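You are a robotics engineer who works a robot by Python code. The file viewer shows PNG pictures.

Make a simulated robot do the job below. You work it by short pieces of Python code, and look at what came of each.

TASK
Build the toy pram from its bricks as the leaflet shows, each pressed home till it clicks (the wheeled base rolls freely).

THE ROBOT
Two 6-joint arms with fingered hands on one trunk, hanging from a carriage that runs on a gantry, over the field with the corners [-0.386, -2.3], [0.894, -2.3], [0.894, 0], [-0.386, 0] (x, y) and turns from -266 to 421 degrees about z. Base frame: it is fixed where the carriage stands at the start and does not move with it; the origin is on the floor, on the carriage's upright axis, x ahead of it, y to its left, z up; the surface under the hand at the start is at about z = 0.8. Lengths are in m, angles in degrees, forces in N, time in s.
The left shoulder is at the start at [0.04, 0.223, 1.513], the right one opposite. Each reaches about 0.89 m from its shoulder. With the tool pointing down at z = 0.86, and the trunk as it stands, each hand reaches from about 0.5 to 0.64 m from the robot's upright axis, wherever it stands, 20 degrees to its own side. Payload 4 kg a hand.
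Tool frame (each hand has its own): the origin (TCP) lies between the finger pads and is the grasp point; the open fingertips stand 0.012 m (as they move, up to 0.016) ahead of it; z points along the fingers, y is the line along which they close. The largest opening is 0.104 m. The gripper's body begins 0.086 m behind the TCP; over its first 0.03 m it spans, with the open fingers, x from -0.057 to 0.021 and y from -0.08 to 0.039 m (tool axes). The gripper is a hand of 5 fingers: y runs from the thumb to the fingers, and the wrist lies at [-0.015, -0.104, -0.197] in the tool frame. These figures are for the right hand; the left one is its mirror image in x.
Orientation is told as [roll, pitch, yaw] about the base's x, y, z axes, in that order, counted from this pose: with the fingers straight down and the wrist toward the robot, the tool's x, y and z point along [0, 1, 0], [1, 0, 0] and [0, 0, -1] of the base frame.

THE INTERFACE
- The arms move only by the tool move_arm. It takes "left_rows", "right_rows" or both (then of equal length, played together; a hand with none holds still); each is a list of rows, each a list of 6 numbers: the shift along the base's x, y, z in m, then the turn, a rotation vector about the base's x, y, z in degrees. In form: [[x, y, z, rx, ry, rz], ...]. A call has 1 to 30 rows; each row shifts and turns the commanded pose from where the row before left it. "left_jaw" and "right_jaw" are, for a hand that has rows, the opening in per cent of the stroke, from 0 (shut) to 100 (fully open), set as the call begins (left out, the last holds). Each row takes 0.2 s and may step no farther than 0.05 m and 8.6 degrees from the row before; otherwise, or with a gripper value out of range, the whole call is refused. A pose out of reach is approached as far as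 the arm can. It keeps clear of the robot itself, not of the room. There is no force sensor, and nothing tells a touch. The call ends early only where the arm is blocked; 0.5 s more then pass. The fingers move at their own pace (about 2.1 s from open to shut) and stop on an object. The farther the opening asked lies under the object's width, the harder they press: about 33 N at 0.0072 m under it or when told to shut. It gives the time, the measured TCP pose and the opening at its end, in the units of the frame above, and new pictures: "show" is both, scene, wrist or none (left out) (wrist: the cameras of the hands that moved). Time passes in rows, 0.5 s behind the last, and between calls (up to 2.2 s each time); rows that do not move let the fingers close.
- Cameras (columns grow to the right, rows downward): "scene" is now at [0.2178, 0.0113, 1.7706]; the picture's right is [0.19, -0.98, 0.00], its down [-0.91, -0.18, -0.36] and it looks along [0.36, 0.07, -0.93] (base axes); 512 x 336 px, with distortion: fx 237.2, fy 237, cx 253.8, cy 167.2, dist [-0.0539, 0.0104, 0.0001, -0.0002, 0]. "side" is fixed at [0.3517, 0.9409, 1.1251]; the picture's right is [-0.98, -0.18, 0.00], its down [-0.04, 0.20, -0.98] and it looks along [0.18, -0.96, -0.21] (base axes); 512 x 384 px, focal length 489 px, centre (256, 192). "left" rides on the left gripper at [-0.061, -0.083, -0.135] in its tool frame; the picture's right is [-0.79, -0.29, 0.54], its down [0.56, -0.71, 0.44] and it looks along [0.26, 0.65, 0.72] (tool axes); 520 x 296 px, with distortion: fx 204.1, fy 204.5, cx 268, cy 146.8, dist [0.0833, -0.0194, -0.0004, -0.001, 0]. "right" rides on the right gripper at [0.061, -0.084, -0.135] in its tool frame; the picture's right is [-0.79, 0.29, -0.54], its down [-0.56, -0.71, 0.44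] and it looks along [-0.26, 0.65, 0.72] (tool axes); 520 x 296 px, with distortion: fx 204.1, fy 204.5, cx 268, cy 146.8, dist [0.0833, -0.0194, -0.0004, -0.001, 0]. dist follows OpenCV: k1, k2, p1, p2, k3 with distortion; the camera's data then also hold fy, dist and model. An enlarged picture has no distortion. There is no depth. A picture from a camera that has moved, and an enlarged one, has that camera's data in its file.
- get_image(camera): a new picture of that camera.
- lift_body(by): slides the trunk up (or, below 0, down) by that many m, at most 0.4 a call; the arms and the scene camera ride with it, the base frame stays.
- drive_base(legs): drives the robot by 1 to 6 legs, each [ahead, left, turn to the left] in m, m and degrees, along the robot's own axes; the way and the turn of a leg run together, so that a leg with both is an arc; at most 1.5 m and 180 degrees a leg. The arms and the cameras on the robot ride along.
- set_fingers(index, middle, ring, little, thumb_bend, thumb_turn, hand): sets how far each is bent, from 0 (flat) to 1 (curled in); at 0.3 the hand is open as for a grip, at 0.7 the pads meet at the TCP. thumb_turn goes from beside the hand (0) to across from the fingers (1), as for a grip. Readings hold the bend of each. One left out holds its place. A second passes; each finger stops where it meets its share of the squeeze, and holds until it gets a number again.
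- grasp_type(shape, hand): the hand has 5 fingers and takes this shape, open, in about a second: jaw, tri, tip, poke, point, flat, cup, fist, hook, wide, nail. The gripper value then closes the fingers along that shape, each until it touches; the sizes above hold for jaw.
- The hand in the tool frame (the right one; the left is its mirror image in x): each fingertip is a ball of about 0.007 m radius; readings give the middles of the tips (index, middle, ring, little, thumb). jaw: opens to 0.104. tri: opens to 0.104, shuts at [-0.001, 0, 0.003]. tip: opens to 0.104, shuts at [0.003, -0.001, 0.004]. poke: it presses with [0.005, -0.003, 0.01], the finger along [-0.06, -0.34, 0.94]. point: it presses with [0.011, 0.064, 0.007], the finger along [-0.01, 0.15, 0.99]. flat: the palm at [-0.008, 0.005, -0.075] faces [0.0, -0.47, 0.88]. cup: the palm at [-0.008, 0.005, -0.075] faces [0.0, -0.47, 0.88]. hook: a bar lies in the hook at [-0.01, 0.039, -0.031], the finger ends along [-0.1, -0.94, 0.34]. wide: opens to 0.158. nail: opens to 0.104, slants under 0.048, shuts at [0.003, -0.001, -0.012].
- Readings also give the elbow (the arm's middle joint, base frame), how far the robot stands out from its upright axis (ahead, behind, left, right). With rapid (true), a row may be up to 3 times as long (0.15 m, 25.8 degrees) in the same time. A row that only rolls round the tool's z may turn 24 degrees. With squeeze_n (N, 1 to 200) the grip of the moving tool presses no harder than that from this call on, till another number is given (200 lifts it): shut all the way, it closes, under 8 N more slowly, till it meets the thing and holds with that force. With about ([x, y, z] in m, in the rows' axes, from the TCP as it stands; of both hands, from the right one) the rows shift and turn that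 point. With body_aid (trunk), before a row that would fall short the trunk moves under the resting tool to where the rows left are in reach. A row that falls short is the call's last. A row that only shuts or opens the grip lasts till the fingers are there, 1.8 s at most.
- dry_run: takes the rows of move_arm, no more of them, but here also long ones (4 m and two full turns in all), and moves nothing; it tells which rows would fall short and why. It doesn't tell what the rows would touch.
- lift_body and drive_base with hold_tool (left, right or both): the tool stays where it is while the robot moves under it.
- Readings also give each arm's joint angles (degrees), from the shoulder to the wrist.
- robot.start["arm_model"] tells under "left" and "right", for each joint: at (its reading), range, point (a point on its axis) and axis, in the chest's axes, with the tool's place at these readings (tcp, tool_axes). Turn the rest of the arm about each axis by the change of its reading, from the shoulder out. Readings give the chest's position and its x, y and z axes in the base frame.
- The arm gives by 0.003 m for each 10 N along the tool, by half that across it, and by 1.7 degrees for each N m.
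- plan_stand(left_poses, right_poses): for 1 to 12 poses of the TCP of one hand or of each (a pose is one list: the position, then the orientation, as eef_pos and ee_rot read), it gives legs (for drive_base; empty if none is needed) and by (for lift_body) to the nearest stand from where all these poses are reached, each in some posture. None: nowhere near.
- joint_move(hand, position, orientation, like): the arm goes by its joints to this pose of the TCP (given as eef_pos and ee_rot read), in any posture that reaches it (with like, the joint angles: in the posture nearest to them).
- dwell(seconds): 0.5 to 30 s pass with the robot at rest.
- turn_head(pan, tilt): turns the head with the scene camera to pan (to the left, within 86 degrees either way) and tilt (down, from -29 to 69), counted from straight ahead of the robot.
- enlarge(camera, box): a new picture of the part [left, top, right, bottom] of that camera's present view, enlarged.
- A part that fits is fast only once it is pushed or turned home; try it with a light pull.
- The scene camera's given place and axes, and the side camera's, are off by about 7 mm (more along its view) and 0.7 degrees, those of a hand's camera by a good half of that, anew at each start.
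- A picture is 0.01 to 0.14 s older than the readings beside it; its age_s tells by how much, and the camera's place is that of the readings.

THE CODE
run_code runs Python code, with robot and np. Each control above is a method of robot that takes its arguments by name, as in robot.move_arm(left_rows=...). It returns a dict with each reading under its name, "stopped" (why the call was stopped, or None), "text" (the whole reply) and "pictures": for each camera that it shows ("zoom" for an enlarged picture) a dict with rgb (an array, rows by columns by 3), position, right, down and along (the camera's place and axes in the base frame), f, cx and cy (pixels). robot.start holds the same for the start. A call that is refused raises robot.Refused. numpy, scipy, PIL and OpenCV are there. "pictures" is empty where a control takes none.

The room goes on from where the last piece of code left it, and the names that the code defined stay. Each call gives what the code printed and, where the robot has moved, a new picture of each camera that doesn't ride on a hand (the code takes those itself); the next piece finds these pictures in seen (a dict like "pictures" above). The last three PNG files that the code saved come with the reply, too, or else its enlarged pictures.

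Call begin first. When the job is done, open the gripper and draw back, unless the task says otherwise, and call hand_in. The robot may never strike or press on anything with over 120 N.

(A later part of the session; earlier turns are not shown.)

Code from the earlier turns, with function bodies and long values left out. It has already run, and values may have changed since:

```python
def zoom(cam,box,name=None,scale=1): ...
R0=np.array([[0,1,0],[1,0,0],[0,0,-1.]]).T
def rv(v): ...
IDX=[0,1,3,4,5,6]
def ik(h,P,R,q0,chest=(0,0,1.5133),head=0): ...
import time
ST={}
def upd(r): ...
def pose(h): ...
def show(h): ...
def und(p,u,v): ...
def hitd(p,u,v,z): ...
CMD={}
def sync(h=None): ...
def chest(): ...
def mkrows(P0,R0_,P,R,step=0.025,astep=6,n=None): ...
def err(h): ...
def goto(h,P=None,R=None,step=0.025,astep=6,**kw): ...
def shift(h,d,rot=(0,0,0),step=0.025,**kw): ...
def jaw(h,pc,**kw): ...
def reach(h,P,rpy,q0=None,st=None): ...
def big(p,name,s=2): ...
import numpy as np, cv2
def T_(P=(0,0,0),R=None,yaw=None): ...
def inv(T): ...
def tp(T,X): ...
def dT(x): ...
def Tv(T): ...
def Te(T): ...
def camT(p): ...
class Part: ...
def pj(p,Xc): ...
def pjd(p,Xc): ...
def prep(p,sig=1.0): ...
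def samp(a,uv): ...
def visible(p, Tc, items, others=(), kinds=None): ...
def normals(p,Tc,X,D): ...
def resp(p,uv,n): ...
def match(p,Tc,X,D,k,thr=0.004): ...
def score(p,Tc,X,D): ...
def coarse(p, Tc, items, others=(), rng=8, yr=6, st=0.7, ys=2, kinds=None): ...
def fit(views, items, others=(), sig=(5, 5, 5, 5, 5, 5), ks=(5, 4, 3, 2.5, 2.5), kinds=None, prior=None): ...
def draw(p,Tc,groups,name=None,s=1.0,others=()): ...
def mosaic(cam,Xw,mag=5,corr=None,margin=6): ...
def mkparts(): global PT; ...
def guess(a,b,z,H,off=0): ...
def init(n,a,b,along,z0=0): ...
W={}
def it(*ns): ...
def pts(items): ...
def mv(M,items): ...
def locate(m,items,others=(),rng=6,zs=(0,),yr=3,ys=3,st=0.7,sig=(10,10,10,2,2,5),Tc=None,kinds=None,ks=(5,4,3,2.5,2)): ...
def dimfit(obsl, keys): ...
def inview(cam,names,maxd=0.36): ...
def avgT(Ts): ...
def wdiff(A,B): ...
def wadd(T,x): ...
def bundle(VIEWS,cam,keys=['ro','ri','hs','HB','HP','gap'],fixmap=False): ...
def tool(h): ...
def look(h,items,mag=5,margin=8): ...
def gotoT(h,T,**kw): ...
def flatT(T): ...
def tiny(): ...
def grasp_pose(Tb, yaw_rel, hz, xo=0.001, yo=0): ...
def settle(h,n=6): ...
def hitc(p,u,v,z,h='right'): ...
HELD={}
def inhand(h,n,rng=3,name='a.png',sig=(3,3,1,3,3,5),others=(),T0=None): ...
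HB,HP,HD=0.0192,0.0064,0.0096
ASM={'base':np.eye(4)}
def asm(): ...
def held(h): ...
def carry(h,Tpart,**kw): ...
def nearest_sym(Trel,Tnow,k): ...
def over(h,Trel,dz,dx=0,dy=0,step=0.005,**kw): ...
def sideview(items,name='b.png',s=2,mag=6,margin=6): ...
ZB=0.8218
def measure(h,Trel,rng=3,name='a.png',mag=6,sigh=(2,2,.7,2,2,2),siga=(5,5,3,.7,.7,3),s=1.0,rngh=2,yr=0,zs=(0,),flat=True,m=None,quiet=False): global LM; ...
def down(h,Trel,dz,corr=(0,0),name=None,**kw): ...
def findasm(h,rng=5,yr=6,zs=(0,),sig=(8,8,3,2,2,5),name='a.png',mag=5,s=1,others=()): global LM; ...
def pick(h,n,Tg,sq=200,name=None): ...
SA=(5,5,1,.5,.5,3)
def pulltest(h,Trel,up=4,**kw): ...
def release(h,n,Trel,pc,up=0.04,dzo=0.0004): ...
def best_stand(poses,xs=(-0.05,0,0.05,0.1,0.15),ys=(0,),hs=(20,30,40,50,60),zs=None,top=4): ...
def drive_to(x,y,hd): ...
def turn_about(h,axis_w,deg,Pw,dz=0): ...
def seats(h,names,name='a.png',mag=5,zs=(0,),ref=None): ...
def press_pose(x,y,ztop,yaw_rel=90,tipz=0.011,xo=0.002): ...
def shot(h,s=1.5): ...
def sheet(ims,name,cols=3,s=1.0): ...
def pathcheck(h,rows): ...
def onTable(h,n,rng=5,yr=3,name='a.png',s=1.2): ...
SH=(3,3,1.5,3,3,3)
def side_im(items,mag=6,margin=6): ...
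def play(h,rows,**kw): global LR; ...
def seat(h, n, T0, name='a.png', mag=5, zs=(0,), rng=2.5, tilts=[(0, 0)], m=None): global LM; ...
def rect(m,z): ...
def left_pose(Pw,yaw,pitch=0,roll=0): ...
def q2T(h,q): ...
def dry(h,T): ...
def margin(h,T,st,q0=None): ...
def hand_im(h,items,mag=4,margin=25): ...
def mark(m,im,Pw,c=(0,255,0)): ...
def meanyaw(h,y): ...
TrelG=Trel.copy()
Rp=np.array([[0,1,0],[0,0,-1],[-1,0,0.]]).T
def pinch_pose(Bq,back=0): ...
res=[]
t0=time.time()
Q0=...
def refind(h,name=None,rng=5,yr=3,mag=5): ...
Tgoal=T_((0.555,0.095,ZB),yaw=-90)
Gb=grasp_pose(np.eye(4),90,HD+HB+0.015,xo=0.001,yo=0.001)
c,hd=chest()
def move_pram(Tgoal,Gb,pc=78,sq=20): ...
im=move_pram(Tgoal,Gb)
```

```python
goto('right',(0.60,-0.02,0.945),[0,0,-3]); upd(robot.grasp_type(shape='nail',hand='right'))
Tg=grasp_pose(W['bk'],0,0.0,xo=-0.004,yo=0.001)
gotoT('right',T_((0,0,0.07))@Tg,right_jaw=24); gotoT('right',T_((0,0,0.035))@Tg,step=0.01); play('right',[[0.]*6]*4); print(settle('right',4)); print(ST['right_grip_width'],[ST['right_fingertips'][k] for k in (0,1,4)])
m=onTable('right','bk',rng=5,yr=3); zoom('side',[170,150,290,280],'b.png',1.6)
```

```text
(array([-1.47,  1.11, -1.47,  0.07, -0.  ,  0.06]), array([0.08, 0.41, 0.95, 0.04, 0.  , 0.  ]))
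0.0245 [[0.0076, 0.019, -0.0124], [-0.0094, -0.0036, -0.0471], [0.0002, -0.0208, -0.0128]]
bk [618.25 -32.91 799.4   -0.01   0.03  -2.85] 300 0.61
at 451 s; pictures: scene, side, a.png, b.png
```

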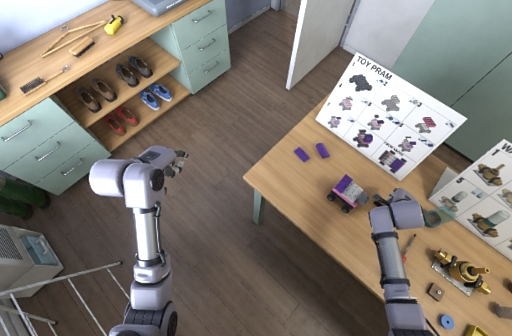

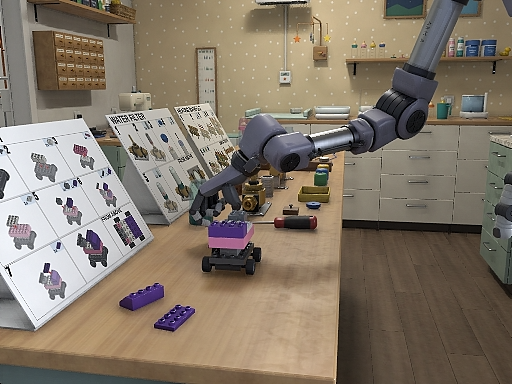

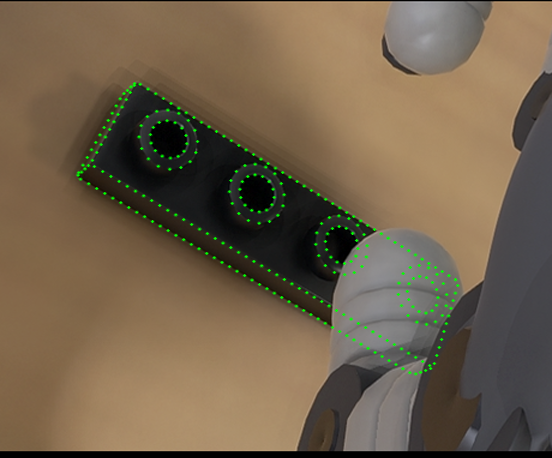

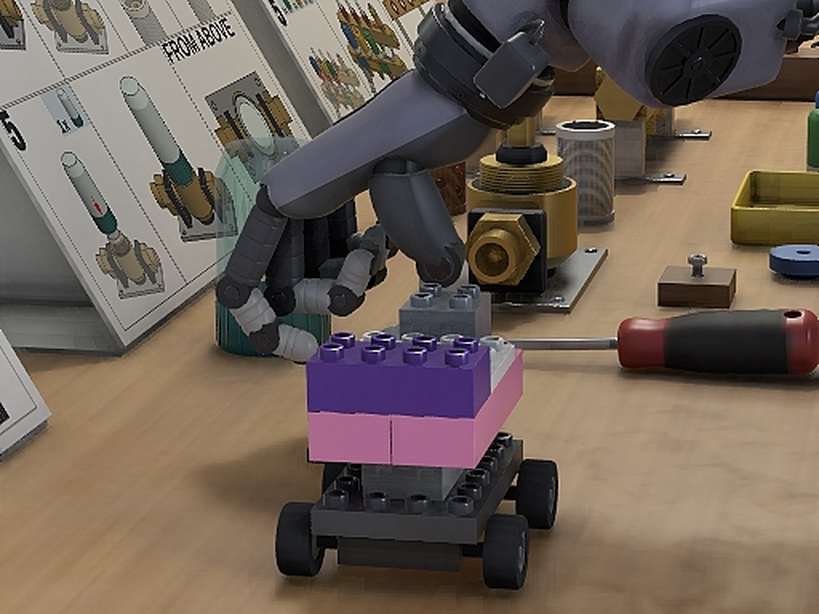

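```python
Tg=grasp_pose(W['bk'],0,0.0,xo=-0.004,yo=0.001); Tw=W['bk'].copy()
gotoT('right',T_((0,0,0.008))@Tg,step=0.008); gotoT('right',T_((0,0,-0.001))@Tg,step=0.003); print(err('right'))
gotoT('right',T_((0,0,-0.0042))@Tg,step=0.002); print(err('right'))
jaw('right',0,squeeze_n=6); play('right',[[0.]*6]*3); print(err('right'),ST['right_grip_width'],[ST['right_fingertips'][k] for k in (0,4)])
shift('right',[0,0,0.018],step=0.004); print(ST['right_grip_width'],[ST['right_fingertips'][k] for k in (0,4)])
def inhand(h,n,rng=3,name='a.png',sig=(3,3,1,3,3,5),others=(),T0=None,yr=3,zs=(0,),mag=6):
    T=W[n] if T0 is None else T0
    m=look(h,[(PT[n],T)],mag=mag,margin=12)
    M,i=locate(m,[(PT[n],T)],others,rng=rng,sig=sig,st=0.5,yr=yr,ys=1.5,zs=zs); W[n]=M@T; HELD[h]=(n,inv(tool(h))@W[n]); print(n,Te(W[n]),'in tool',Te(T_(R=R0)@HELD[h][1]),i)
    if name: draw(m,m['T'],[it(n)],name,1.2,others)
    global LM; LM=m
    return m
m=inhand('right','bk',T0=T_((0,0,0.0155))@Tw,sig=(3,3,1,3,3,5),yr=12,zs=(-1,1))
```

```text
(array([0.9, 1.1, 0.4]), array([ 0.1 , -0.  ,  0.05]))
(array([1. , 1.5, 0.6]), array([ 0.1 , -0.  ,  0.05]))
(array([1.3, 1.4, 0.9]), array([ 0.1 , -0.01, -0.25])) 0.0107 [[0.0065, 0.0098, -0.0117], [0.0002, -0.0154, -0.0134]]
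0.0091 [[0.0065, 0.0098, -0.0117], [-0.0002, -0.0133, -0.0128]]
bk [616.48 -34.12 815.13  -3.14  -2.32   7.45] in tool [-2.71  2.7   1.93 -3.14 -2.32 10.3 ] {'n': 300, 'inl': 0.59, 'med': 0.19, 'sd': array([0.17, 0.18, 0.27, 0.47, 0.44, 0.26])}
at 457 s; pictures: scene, side, a.png
```

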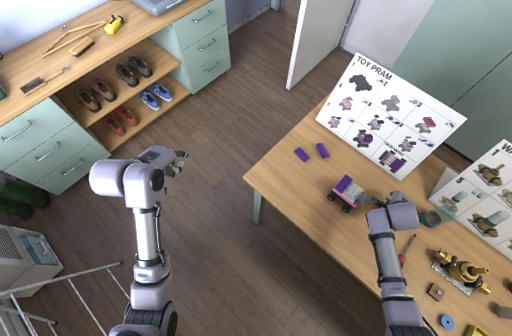

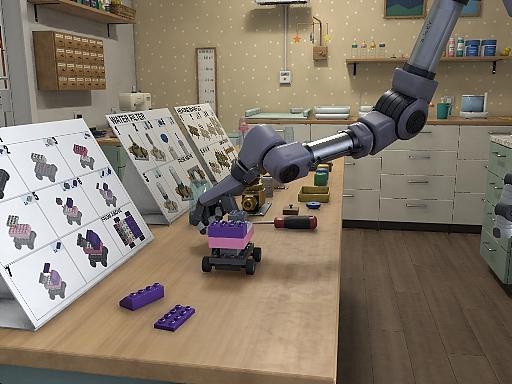

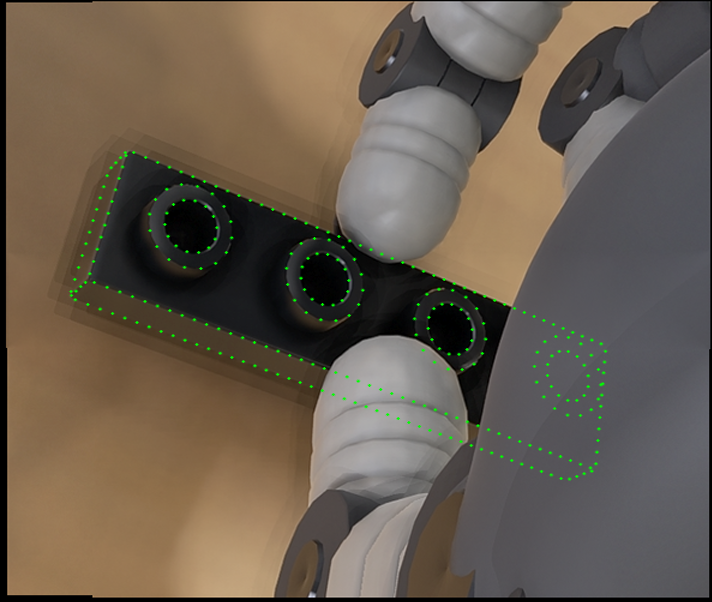

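```python
shift('right',[0,0,0.105],step=0.008)
goto('right',(0.575,0.01,0.925),[0,0,80],step=0.01,astep=4)
TrK=T_((0.056,0,HD+3*HB)); Trel=nearest_sym(TrK,held('right')[0][1],2)
m=inhand('right','bk',T0=held('right')[0][1],sig=(3,3,1,4,4,5),yr=4.5,zs=(-1,1),name=None)
over('right',Trel,30,step=0.008,astep=3); over('right',Trel,16,step=0.005); show('right')
d=measure('right',Trel,yr=3,rng=4,siga=SA,mag=5,sigh=SH,rngh=2)
```

```text
bk [571.84   8.22 926.01  -6.6    4.99  88.15] in tool [-2.3   2.81  1.01 -6.6   4.99  8.15] {'n': 296, 'inl': 0.59, 'med': 0.26, 'sd': array([0.15, 0.12, 0.26, 0.42, 0.43, 0.26])}
right [0.5582 0.0419 0.9062] [7.2, -3.8, 80.9] w 0.0074 q [4.5, 35.1, 0.0, 91.9, 66.1, -67.9, -39.5]
  held [-3.06  2.44  0.68 -6.99  1.28  9.48] 0.57  base [552.9   96.07 821.95  -0.53   0.27 -89.97] 0.67
OFFSET [ 1.81  0.83 17.25  0.67  3.58  0.71]  arm err [0.9 1.3 0.9] [-0.19 -0.38 -0.25]
at 467 s; pictures: scene, side, a.png
```

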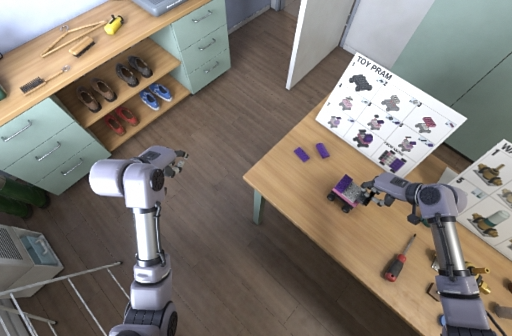

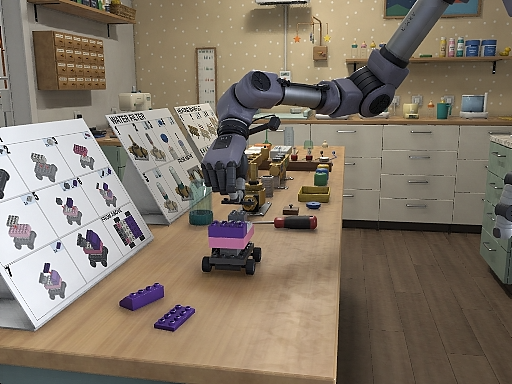

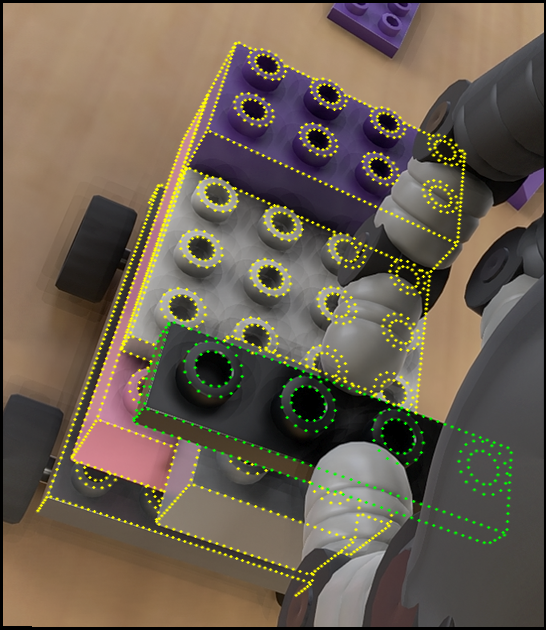

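```python
KW=dict(yr=1.5,siga=SA,mag=5,sigh=(3,3,1,4,4,3))
over('right',Trel,7.5); d=measure('right',Trel,name=None,**KW); print(ST['right_grip_width'])
over('right',Trel,5.5); d=measure('right',Trel,**KW); print(ST['right_grip_width'])
ms=sideview([(PT['dg'],W['base']@ASM['dg'])]+held('right'),s=2.5,margin=8)
```

```text
held [-2.96  2.37  0.56 -7.03  0.81  9.49] 0.57  base [553.38  95.7  822.15  -0.31  -0.02 -90.24] 0.68
OFFSET [-0.09  0.15  6.9  -0.18  0.75  0.23]  arm err [-0.2  0.5  1. ] [-0.4  -0.11  0.03]
0.0074
  held [-3.    2.35  0.56 -7.16  1.04  9.39] 0.6  base [552.84  95.74 822.31  -0.44  -0.08 -89.89] 0.67
OFFSET [ 0.17  0.05  5.28  0.25 -0.18 -0.42]  arm err [-0.6  0.8 -0.7] [ 0.1  -0.19 -0.24]
0.0074
at 469 s; pictures: scene, side, a.png, b.png
```

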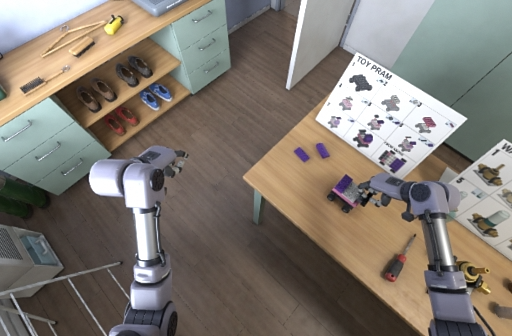

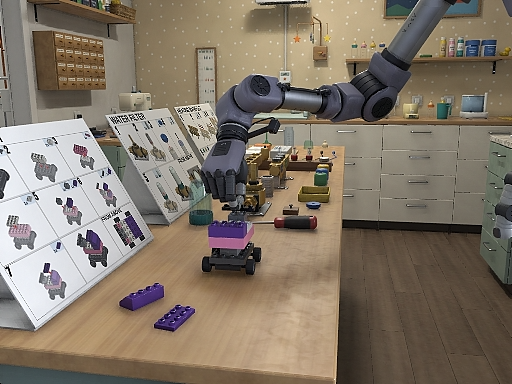

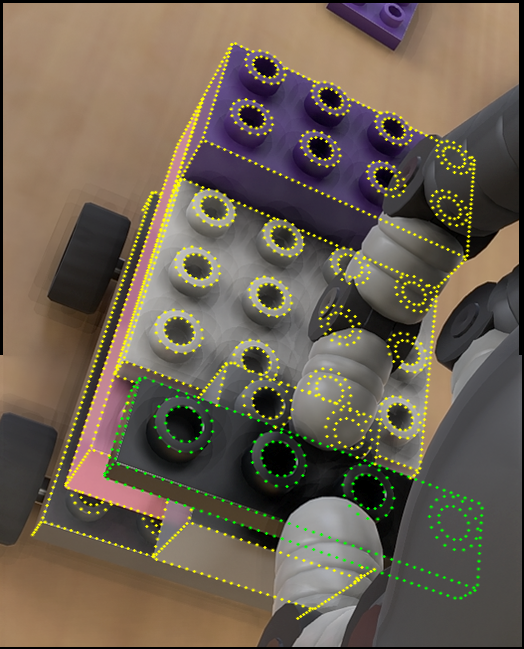

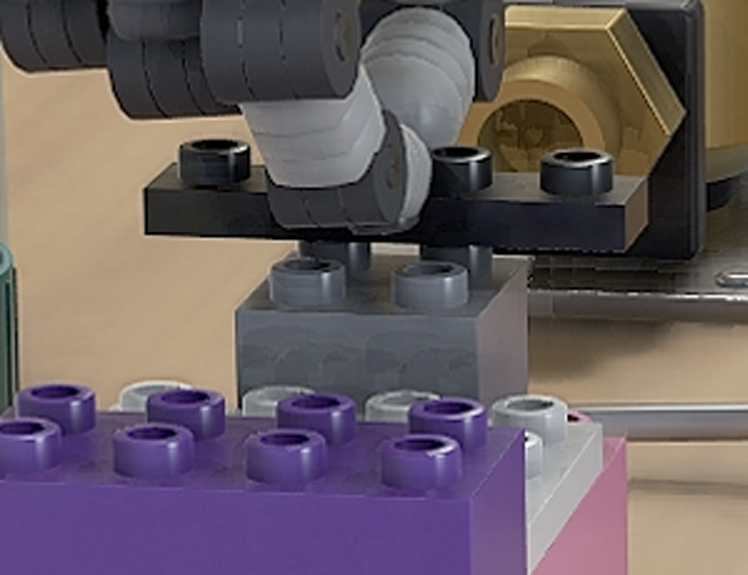

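```python
KW2=dict(yr=1.5,siga=(5,5,2,.7,1.5,3),mag=5,sigh=(3,3,1,4,4,3),zs=(-1,1))
d=down('right',Trel,1.3,(-0.1,0),**KW2)
d=down('right',Trel,1.0,(-d[0]*.5,-d[1]*.5),**KW2)
d=down('right',Trel,0.8,**KW2)
ms=sideview([(PT['dg'],W['base']@ASM['dg'])]+held('right'),s=2.5,margin=8)
```

```text
held [-3.03  2.37  0.59 -7.15  1.03  9.36] 0.58  base [552.73  95.41 822.35  -0.49  -0.34 -90.  ] 0.68
OFFSET [ 0.08  0.18  3.72  0.3   0.1  -0.34]  arm err [-0.4 -0.1  0.1] [ 0.1  -0.19 -0.14]
  held [-3.02  2.37  0.61 -6.98  0.86  9.5 ] 0.58  base [552.54  95.26 822.22  -0.49  -0.35 -90.  ] 0.68
OFFSET [-0.11  0.3   2.86  0.13  0.28 -0.22]  arm err [1.5 1.1 0. ] [ 0.1  -0.19 -0.14]
  held [-3.03  2.41  0.67 -6.66  0.42  9.54] 0.57  base [552.57  96.15 821.54  -0.49   0.17 -89.94] 0.68
OFFSET [ 0.16  0.18  3.31 -0.19  0.21 -0.3 ]  arm err [1.6 1.2 0.4] [ 0.1  -0.19 -0.14]
at 470 s; pictures: scene, side, b.png
```

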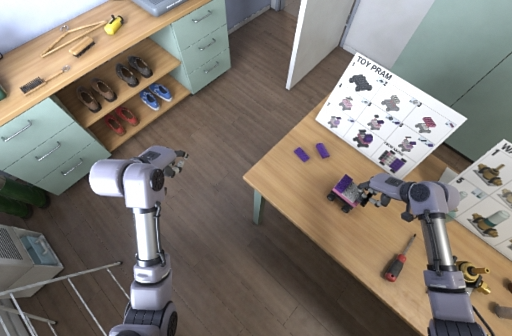

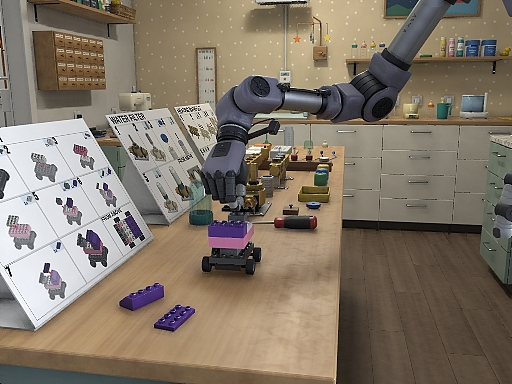

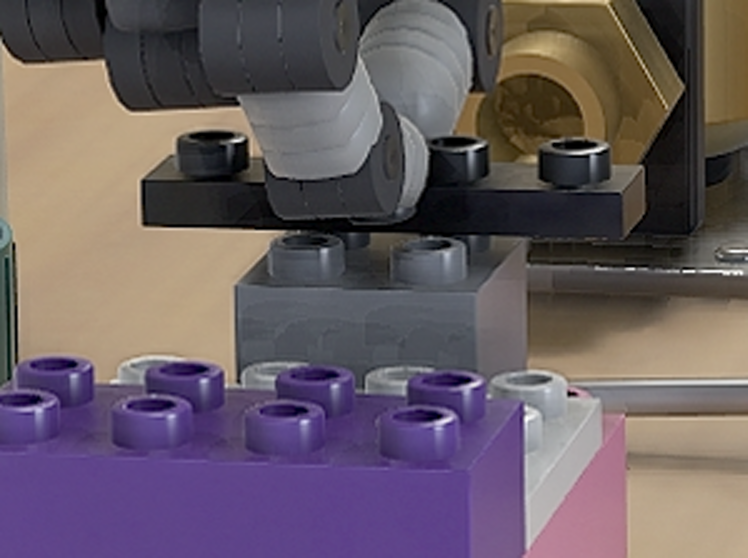

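```python
jaw('right',24); play('right',[[0.]*6]*2); print(ST['right_grip_width'])
shift('right',[0,0,0.006],step=0.002); shift('right',[0,0,0.03],step=0.008,squeeze_n=200)
TrelK=Trel.copy(); ASM['bk']=T_((0,0,0.0035))@TrelK
goto('right',CMD['right'][0]+[0.02,-0.01,0],[0,0,85])
d=seat('right','bk',TrelK,zs=(-2,0,2)); ms=sideview([(PT[k],W['base']@ASM[k]) for k in('dg','bk')],s=2.5,margin=8)
```

```text
0.0248
base [552.52  96.52 821.88  -0.16   0.06 -89.96] 0.88 
 bk [-0.03  0.12  3.1  -0.7   1.04 -0.03] 300 0.89  corner gaps [(64, 32, 2.6), (64, -32, 3.3), (48, 32, 2.9), (48, -32, 3.6)]
at 476 s; pictures: scene, side, a.png, b.png
```

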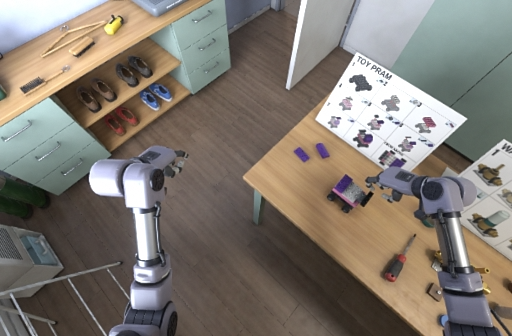

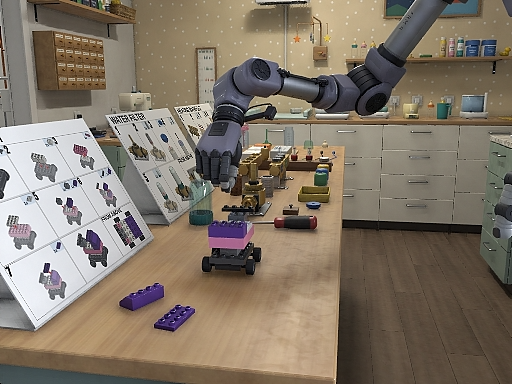

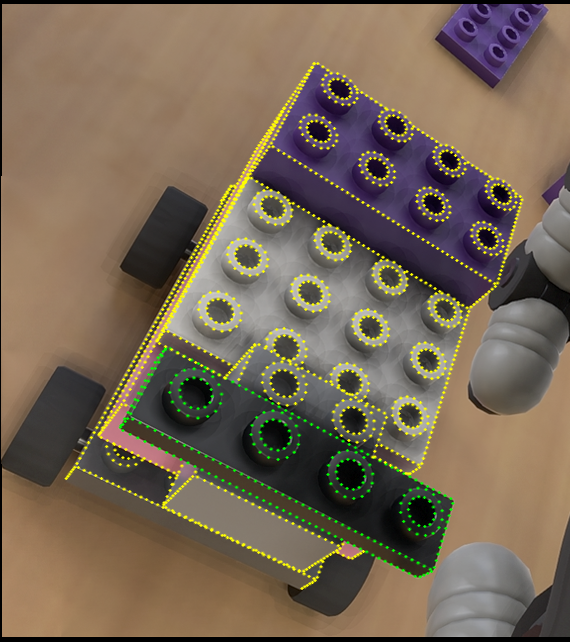

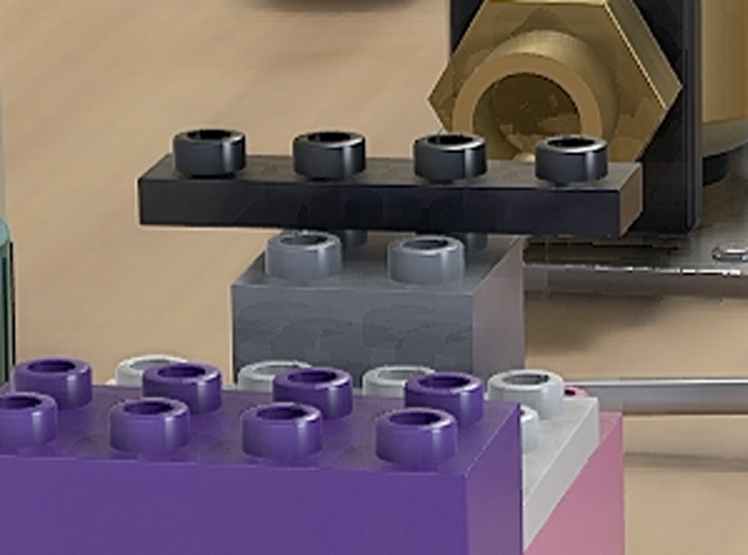

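```python
B=flatT(W['base']); B[2,3]=ZB
def pinch_pose(Bq,back=0,up=0): return Bq@T_((0.0608+back,0.001,HD+2*HB+0.0135+up),rv([0,-3.5,0])@Rp)
Tq=pinch_pose(B); print(Tq.round(3)); c,hd=chest()
for T in (Tq,pinch_pose(B,0.06),pinch_pose(B,0.08,0.10)): print(margin('right',T,(*c,hd),q0=[6,31,0,75,84,-72,95]))
print(ST['right_joint angles'])
for st in ((0,0,1.393,35),(-0.03,0,1.393,30),(0.0,0,1.393,25)):
    print(st,[ (round(float(a),1),b[IDX].round().tolist()) for a,b in (margin('right',T,st,q0=[6,31,0,75,84,-72,95]) for T in (Tq,pinch_pose(B,0.06),pinch_pose(B,0.08,0.10)))])
```

```text
[[ 1.     0.    -0.001  0.554]
 [ 0.001 -0.061  0.998  0.036]
 [ 0.    -0.998 -0.061  0.883]
 [ 0.     0.     0.     1.   ]]
(np.float64(38.58563746960339), array([ -6.6034,  38.2534,   0.    ,  85.2952,  85.3406, -53.5856, 109.7669]))
(np.float64(35.567283067210795), array([-12.6195,  46.3579,   0.    ,  83.4856,  98.775 , -50.5673, 101.6962]))
(np.float64(18.75532297807819), array([-29.6594,  73.3848,   0.    ,  99.353 , 124.7343, -33.7553, 102.5958]))
[6.0, 35.7, 0.0, 95.0, 59.9, -71.4, -41.2]
(0, 0, 1.393, 35) [(38.4, [-4.0, 27.0, 92.0, 72.0, -62.0, 113.0]), (42.4, [-10.0, 37.0, 91.0, 84.0, -57.0, 108.0]), (31.1, [-20.0, 58.0, 109.0, 95.0, -46.0, 121.0])]
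(-0.03, 0, 1.393, 30) [(32.2, [7.0, 21.0, 81.0, 68.0, -69.0, 107.0]), (40.3, [3.0, 29.0, 81.0, 77.0, -68.0, 104.0]), (44.0, [-3.0, 43.0, 100.0, 85.0, -66.0, 119.0])]
(0.0, 0, 1.393, 25) [(25.5, [8.0, 14.0, 84.0, 61.0, -73.0, 107.0]), (33.9, [4.0, 23.0, 85.0, 70.0, -72.0, 105.0]), (40.8, [-1.0, 35.0, 103.0, 77.0, -73.0, 120.0])]
at 476 s; pictures: none, as the robot has not moved
```

```python
shift('right',[0,0,0.03]); goto('right',(0.555,-0.05,1.0),[0,0,90]); upd(robot.grasp_type(shape='tri',hand='right')); jaw('right',50)
def jpath(h,Tgoal,q0,n=28,go=False):
    c,hd=chest(); Ta=tool(h); qa,_=ik(h,Ta[:3,3],Ta[:3,:3],ST[h+'_joint angles'],c,hd); qb,e=ik(h,Tgoal[:3,3],Tgoal[:3,:3],q0,c,hd); assert e<1
    Ts=[q2T(h,qa+(qb-qa)*t) for t in np.linspace(0,1,n+1)]; Ts[0]=Ta; Ts[-1]=Tgoal
    rows=[list(map(float,np.r_[wdiff(b,a)[:3]/1e3,wdiff(b,a)[3:]])) for a,b in zip(Ts,Ts[1:])]
    K=np.array([[0,0.06,0.01],[0,-0.06,0.01],[-0.06,0.04,-0.04],[0.08,-0.1,-0.13],[-0.015,-0.104,-0.197]]); A=np.vstack([tp(T,K) for T in Ts])
    print(qa.round(),qb.round(),'box',A.min(0),A.max(0),'max step',np.linalg.norm(np.array(rows)[:,3:],axis=1).max())
    if go: play(h,rows)
    return rows
rows=jpath('right',pinch_pose(B,0.08,0.10),[-30,73,0,99,124,-34,102]); print(robot.dry_run(right_rows=rows)['text'][:200])
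```

```text
[-16.  71.   0. 110.  89. -50. -38.] [-30.  73.   0.  99. 125. -34. 103.] box [ 0.4588 -0.2346  0.9228] [0.6337 0.0111 1.197 ] max step 6.482566576950866
every row is in reach
right fingertips at the last pose, as now bent (base frame): [[0.563, -0.043, 0.95], [0.544, -0.043, 0.95], [0.528, -0.099, 0.993], [0.512, -0.106, 0.997], [0.554, -0.04, 1.017]]
at 480 s; pictures: scene, side
```

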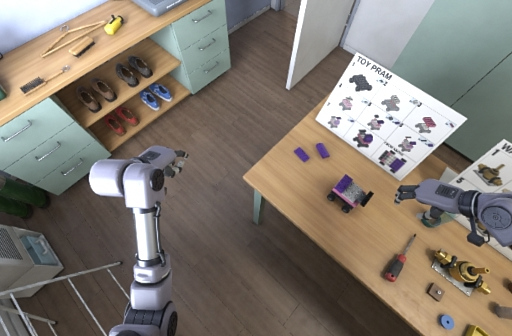

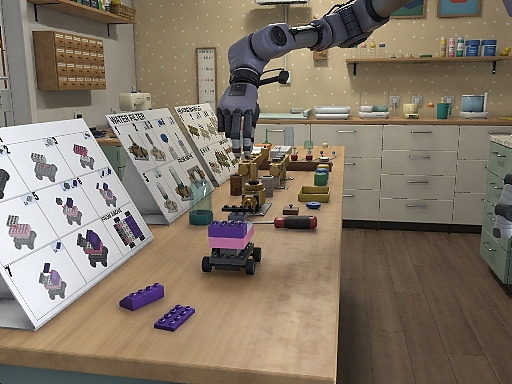

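```python
play('right',rows); gotoT('right',pinch_pose(B,0.06,0.03),step=0.015); gotoT('right',pinch_pose(B,0.045,0.0),step=0.008); print(settle('right',4)); show('right'); print(ST['right_fingertips'])
d=seat('right','bk',TrelK,zs=(-2,0,2)); big(robot.get_image(camera='right')['pictures']['right'],'b.png',1.5)
```

```text
(array([ 0.75,  0.06,  0.33,  0.28, -0.14, -0.06]), array([0.09, 0.08, 0.33, 0.04, 0.  , 0.04]))
right [ 0.5544 -0.0093  0.8833] [2.4, 86.7, -87.7] w 0.0521 q [-11.0, 44.4, 0.0, 83.9, 95.5, -51.1, 103.7]
[[0.0086, 0.0327, 0.0037], [-0.0098, 0.0332, 0.0032], [-0.0255, -0.0073, -0.0549], [-0.0421, -0.0097, -0.0615], [0.0007, -0.0342, 0.0028]]
base [552.53  97.36 824.09  -0.29   0.42 -90.05] 0.79 
 bk [ 1.04  0.25  4.16 -0.81  1.16  0.21] 269 0.52  corner gaps [(65, 32, 3.6), (65, -31, 4.5), (49, 32, 3.9), (49, -32, 4.8)]
at 491 s; pictures: scene, side, a.png, b.png
```

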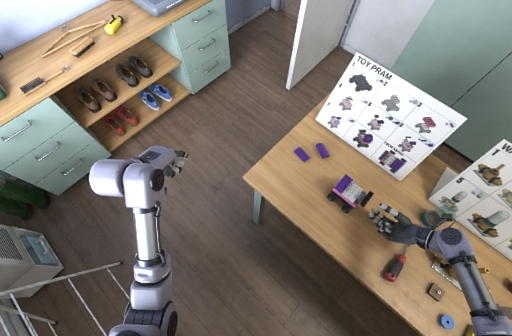

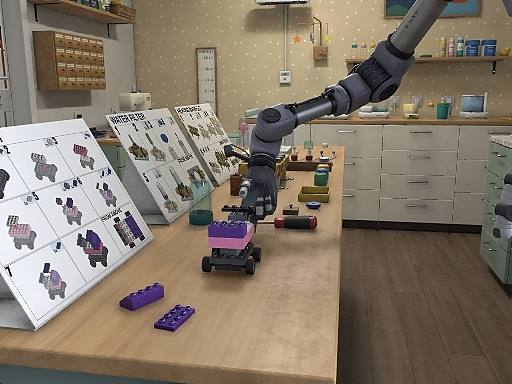

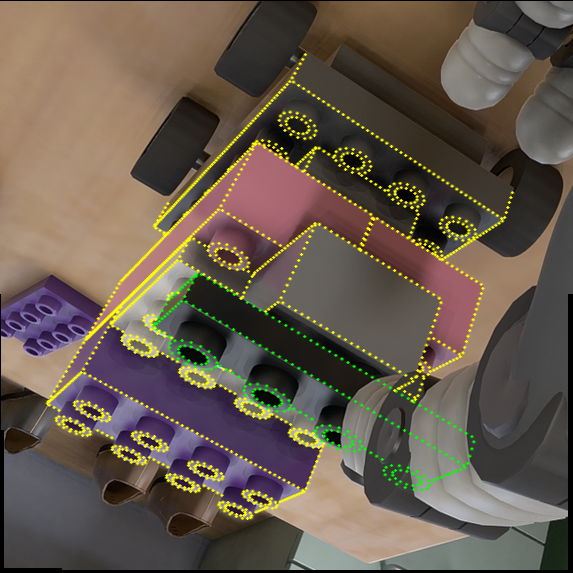

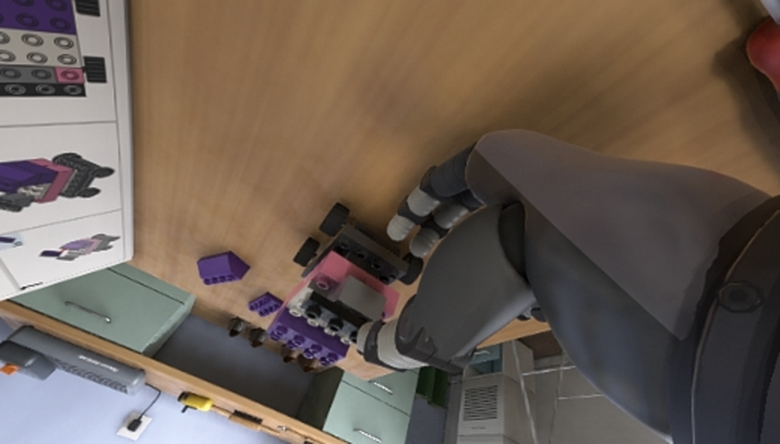

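```python
B=flatT(W['base']); ASM['bk']=T_((0,0,0.0032))@TrelK
gotoT('right',pinch_pose(B,0.02),step=0.008); gotoT('right',pinch_pose(B,0.004),step=0.004); print(err('right'))
m=findasm('right',rng=3,yr=1.5,sig=(5,5,2,.5,.5,3),zs=(-1,1),name=None)
def tips_in_base(h): return (tp(inv(W['base'])@tool(h),np.array(ST[h+'_fingertips'])[[0,1,4]])*1000-[0,0,(HD+2*HB)*1e3]).round(1)
print(tips_in_base('right'))
def scene_im(items,margin=6,s=2.5):
    m=mosaic('scene',pts(items),mag=6,margin=margin); return cv2.resize((255*(m['rgb']/255.)**0.75).astype(np.uint8),None,fx=s,fy=s,interpolation=cv2.INTER_CUBIC)
sheet([draw(m,m['T'],[]),scene_im(asm(),8,2)],'a.png',2,1)
```

```text
(array([0.5, 0.4, 0. ]), array([-0.09,  0.24,  0.14]))
base [551.87  96.45 823.45  -0.18   0.26 -89.98] 1720 0.67
[[ 62.1  10.1 -18.4]
 [ 62.6  -8.3 -18.9]
 [ 58.6   2.   48.4]]
at 494 s; pictures: scene, side, a.png
```

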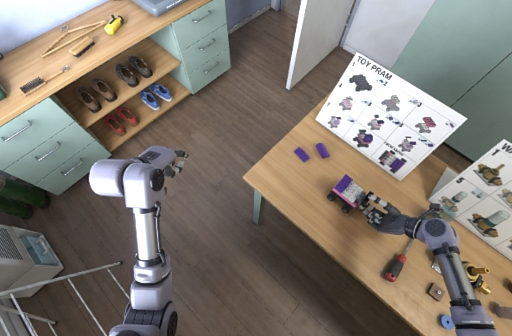

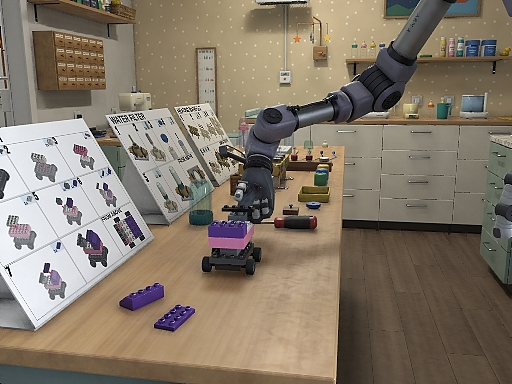

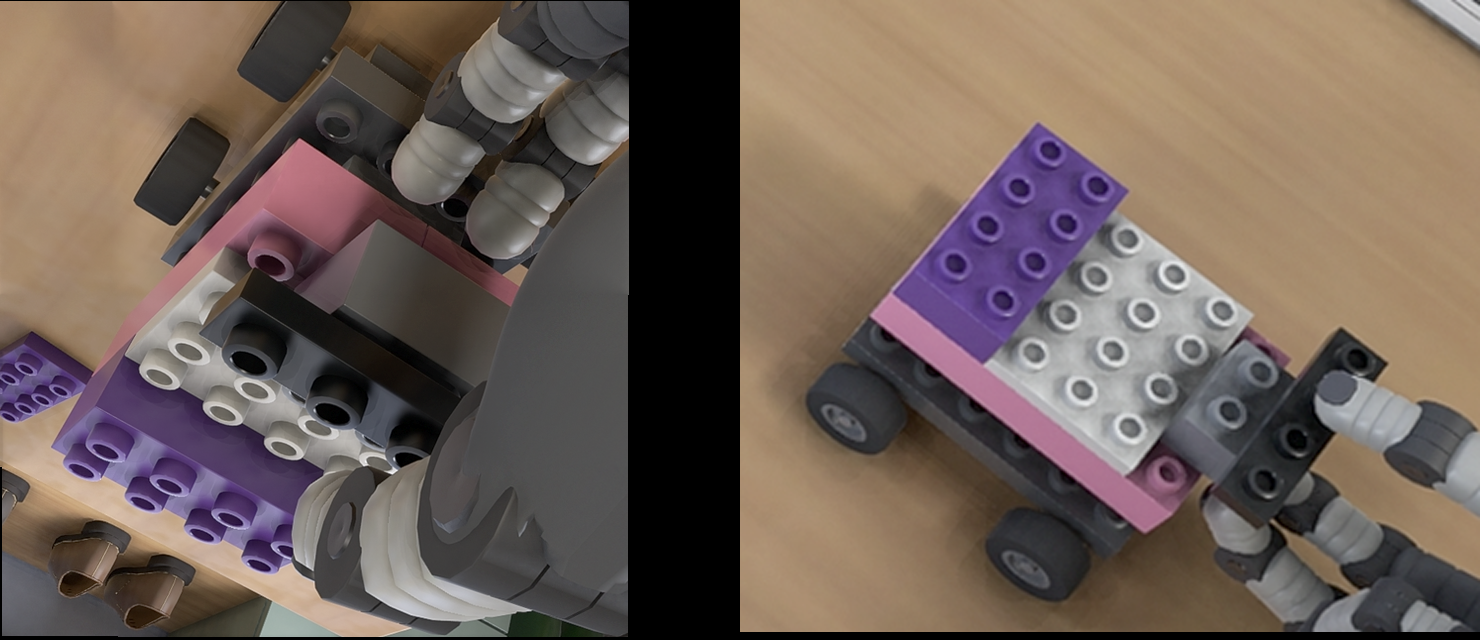

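```python
turn_about('right',W['base'][:3,1],2.0,CMD['right'][0])
shift('right',W['base'][:3,:3]@np.array([-0.0037,-0.0007,0.002]),step=0.002)
m=findasm('right',rng=3,yr=1.5,sig=(5,5,2,.5,.5,3),zs=(-1,1),name=None); print(tips_in_base('right'))
jaw('right',0,squeeze_n=7); play('right',[[0.]*6]*4); print(ST['right_grip_width'],err('right'))
m=findasm('right',rng=3,yr=1.5,sig=(5,5,3,1.5,1.5,3),zs=(-1,1),name=None); print(tips_in_base('right'))
hd_=lambda:[(PT[k],W['base']@ASM[k]) for k in('dg','bk')]
sheet([draw(m,m['T'],[]),cv2.resize(side_im(hd_(),margin=10),None,fx=2,fy=2,interpolation=cv2.INTER_CUBIC)],'a.png',2,1)
```

```text
base [552.93  97.92 824.52  -0.32   0.29 -90.  ] 1707 0.67
[[ 58.7   8.3 -17.4]
 [ 59.2 -10.1 -17.9]
 [ 57.5   0.   49.5]]
0.0218 (array([-0.7, -1. , -0.9]), array([-0.1 , -0.01,  0.06]))
base [552.38  99.05 823.97  -0.18   0.39 -91.18] 1708 0.42
[[58.5  9.3 -1.7]
 [59.2 -8.4 -1.7]
 [58.6  1.7 36.9]]
at 503 s; pictures: scene, side, a.png
```

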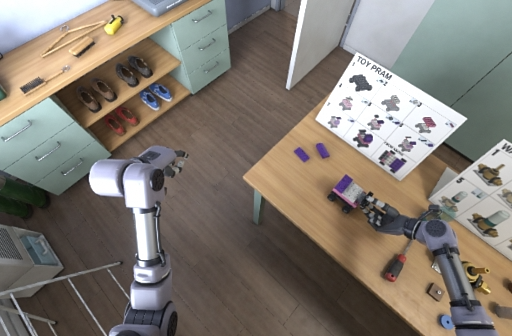

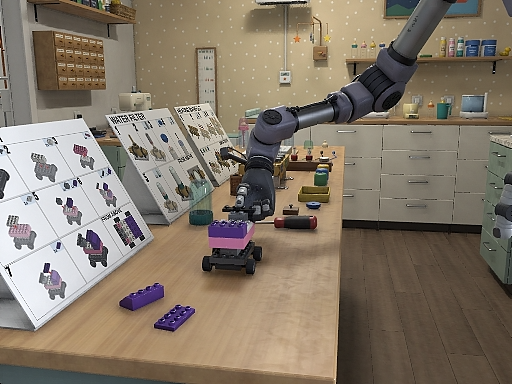

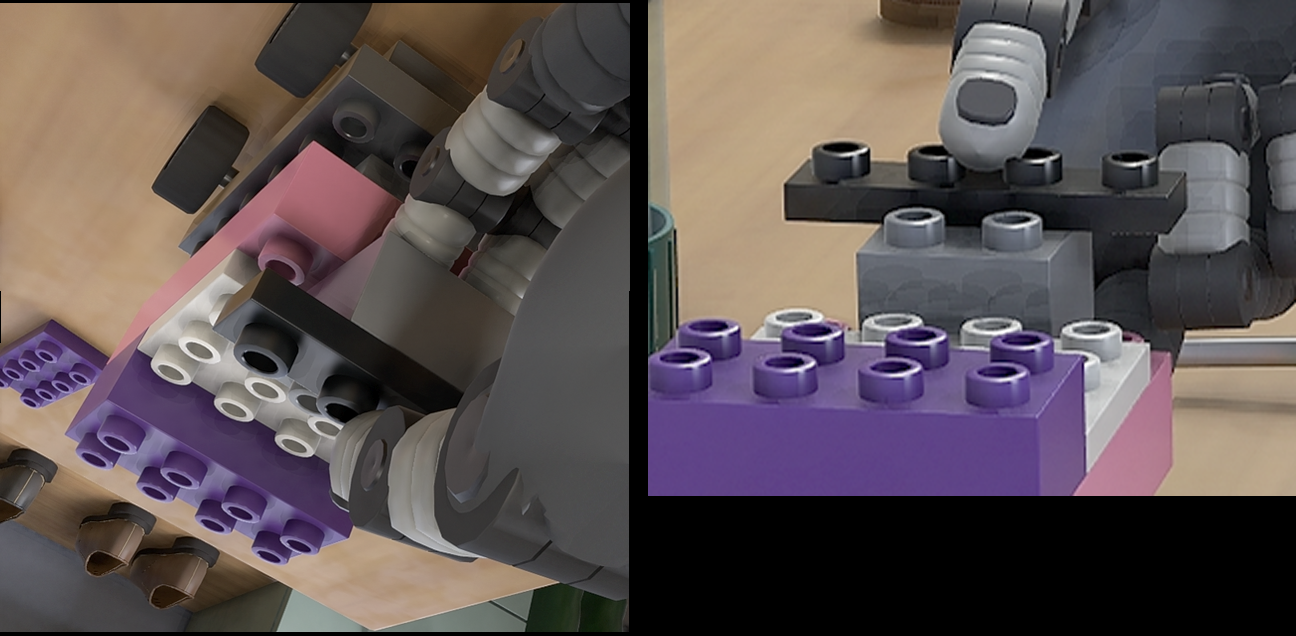

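```python
jaw('right',0,squeeze_n=18); play('right',[[0.]*6]*4); print(ST['right_grip_width'],err('right'))
ASM['bk']=T_((0,0,0.0005))@TrelK
m=findasm('right',rng=3,yr=3,sig=(5,5,3,1.5,1.5,3),zs=(-1,1),name=None); print(tips_in_base('right'))
sheet([draw(m,m['T'],[]),cv2.resize(side_im(hd_(),margin=10),None,fx=2,fy=2,interpolation=cv2.INTER_CUBIC)],'a.png',2,1)
```

```text
0.0201 (array([-1.3, -0.9, -1.5]), array([-0.1 , -0.02,  0.06]))
base [551.84  96.48 824.59  -0.74   0.06 -91.43] 1749 0.55
[[57.2  8.7 -1.5]
 [56.4 -8.3 -0.4]
 [56.7  0.5 33.6]]
at 509 s; pictures: scene, side, a.png
```

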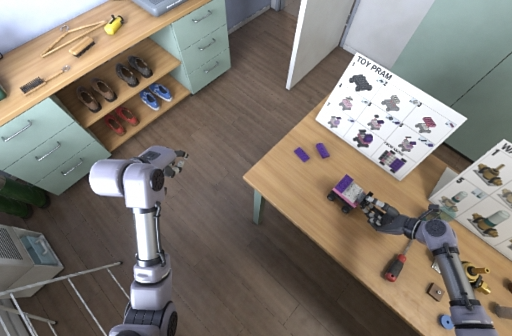

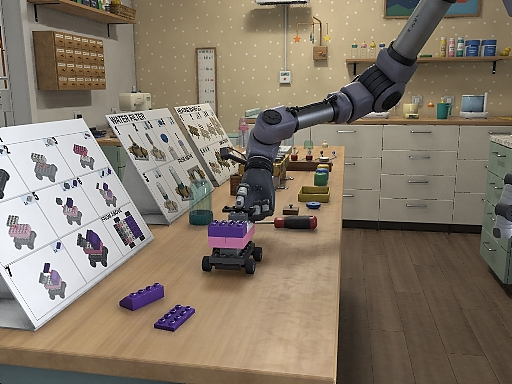

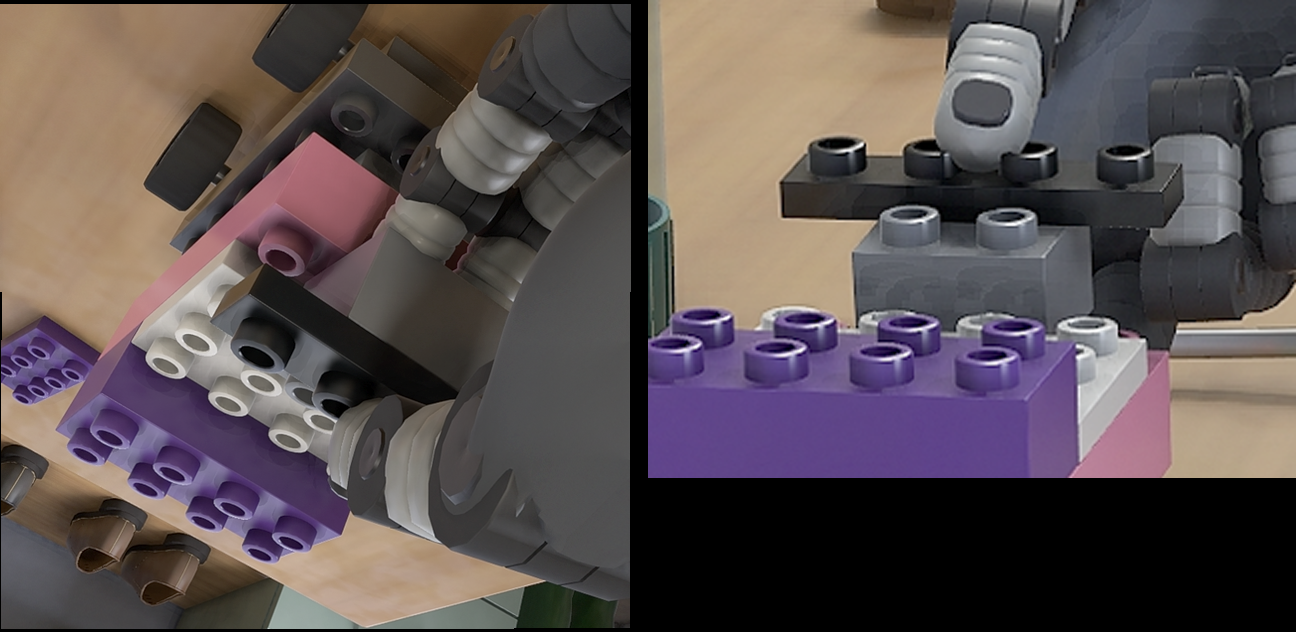

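```python
jaw('right',52,squeeze_n=200); play('right',[[0.]*6]*2); print(ST['right_grip_width'])
shift('right',W['base'][:3,0]*0.045,step=0.005); shift('right',[0.012,0,-0.0],step=0.005)
m=findasm('right',rng=4,yr=3,sig=(5,5,3,.5,.5,3),zs=(-1,1),name=None,mag=6)
big({'rgb':draw(m,m['T'],[])[::-1,::-1]},'a.png',1.5); ms=sideview(hd_(),s=2.5,margin=8)
```

```text
0.0534
base [552.79  95.81 823.25  -0.13   0.32 -91.06] 1751 0.63
at 517 s; pictures: scene, side, a.png, b.png
```

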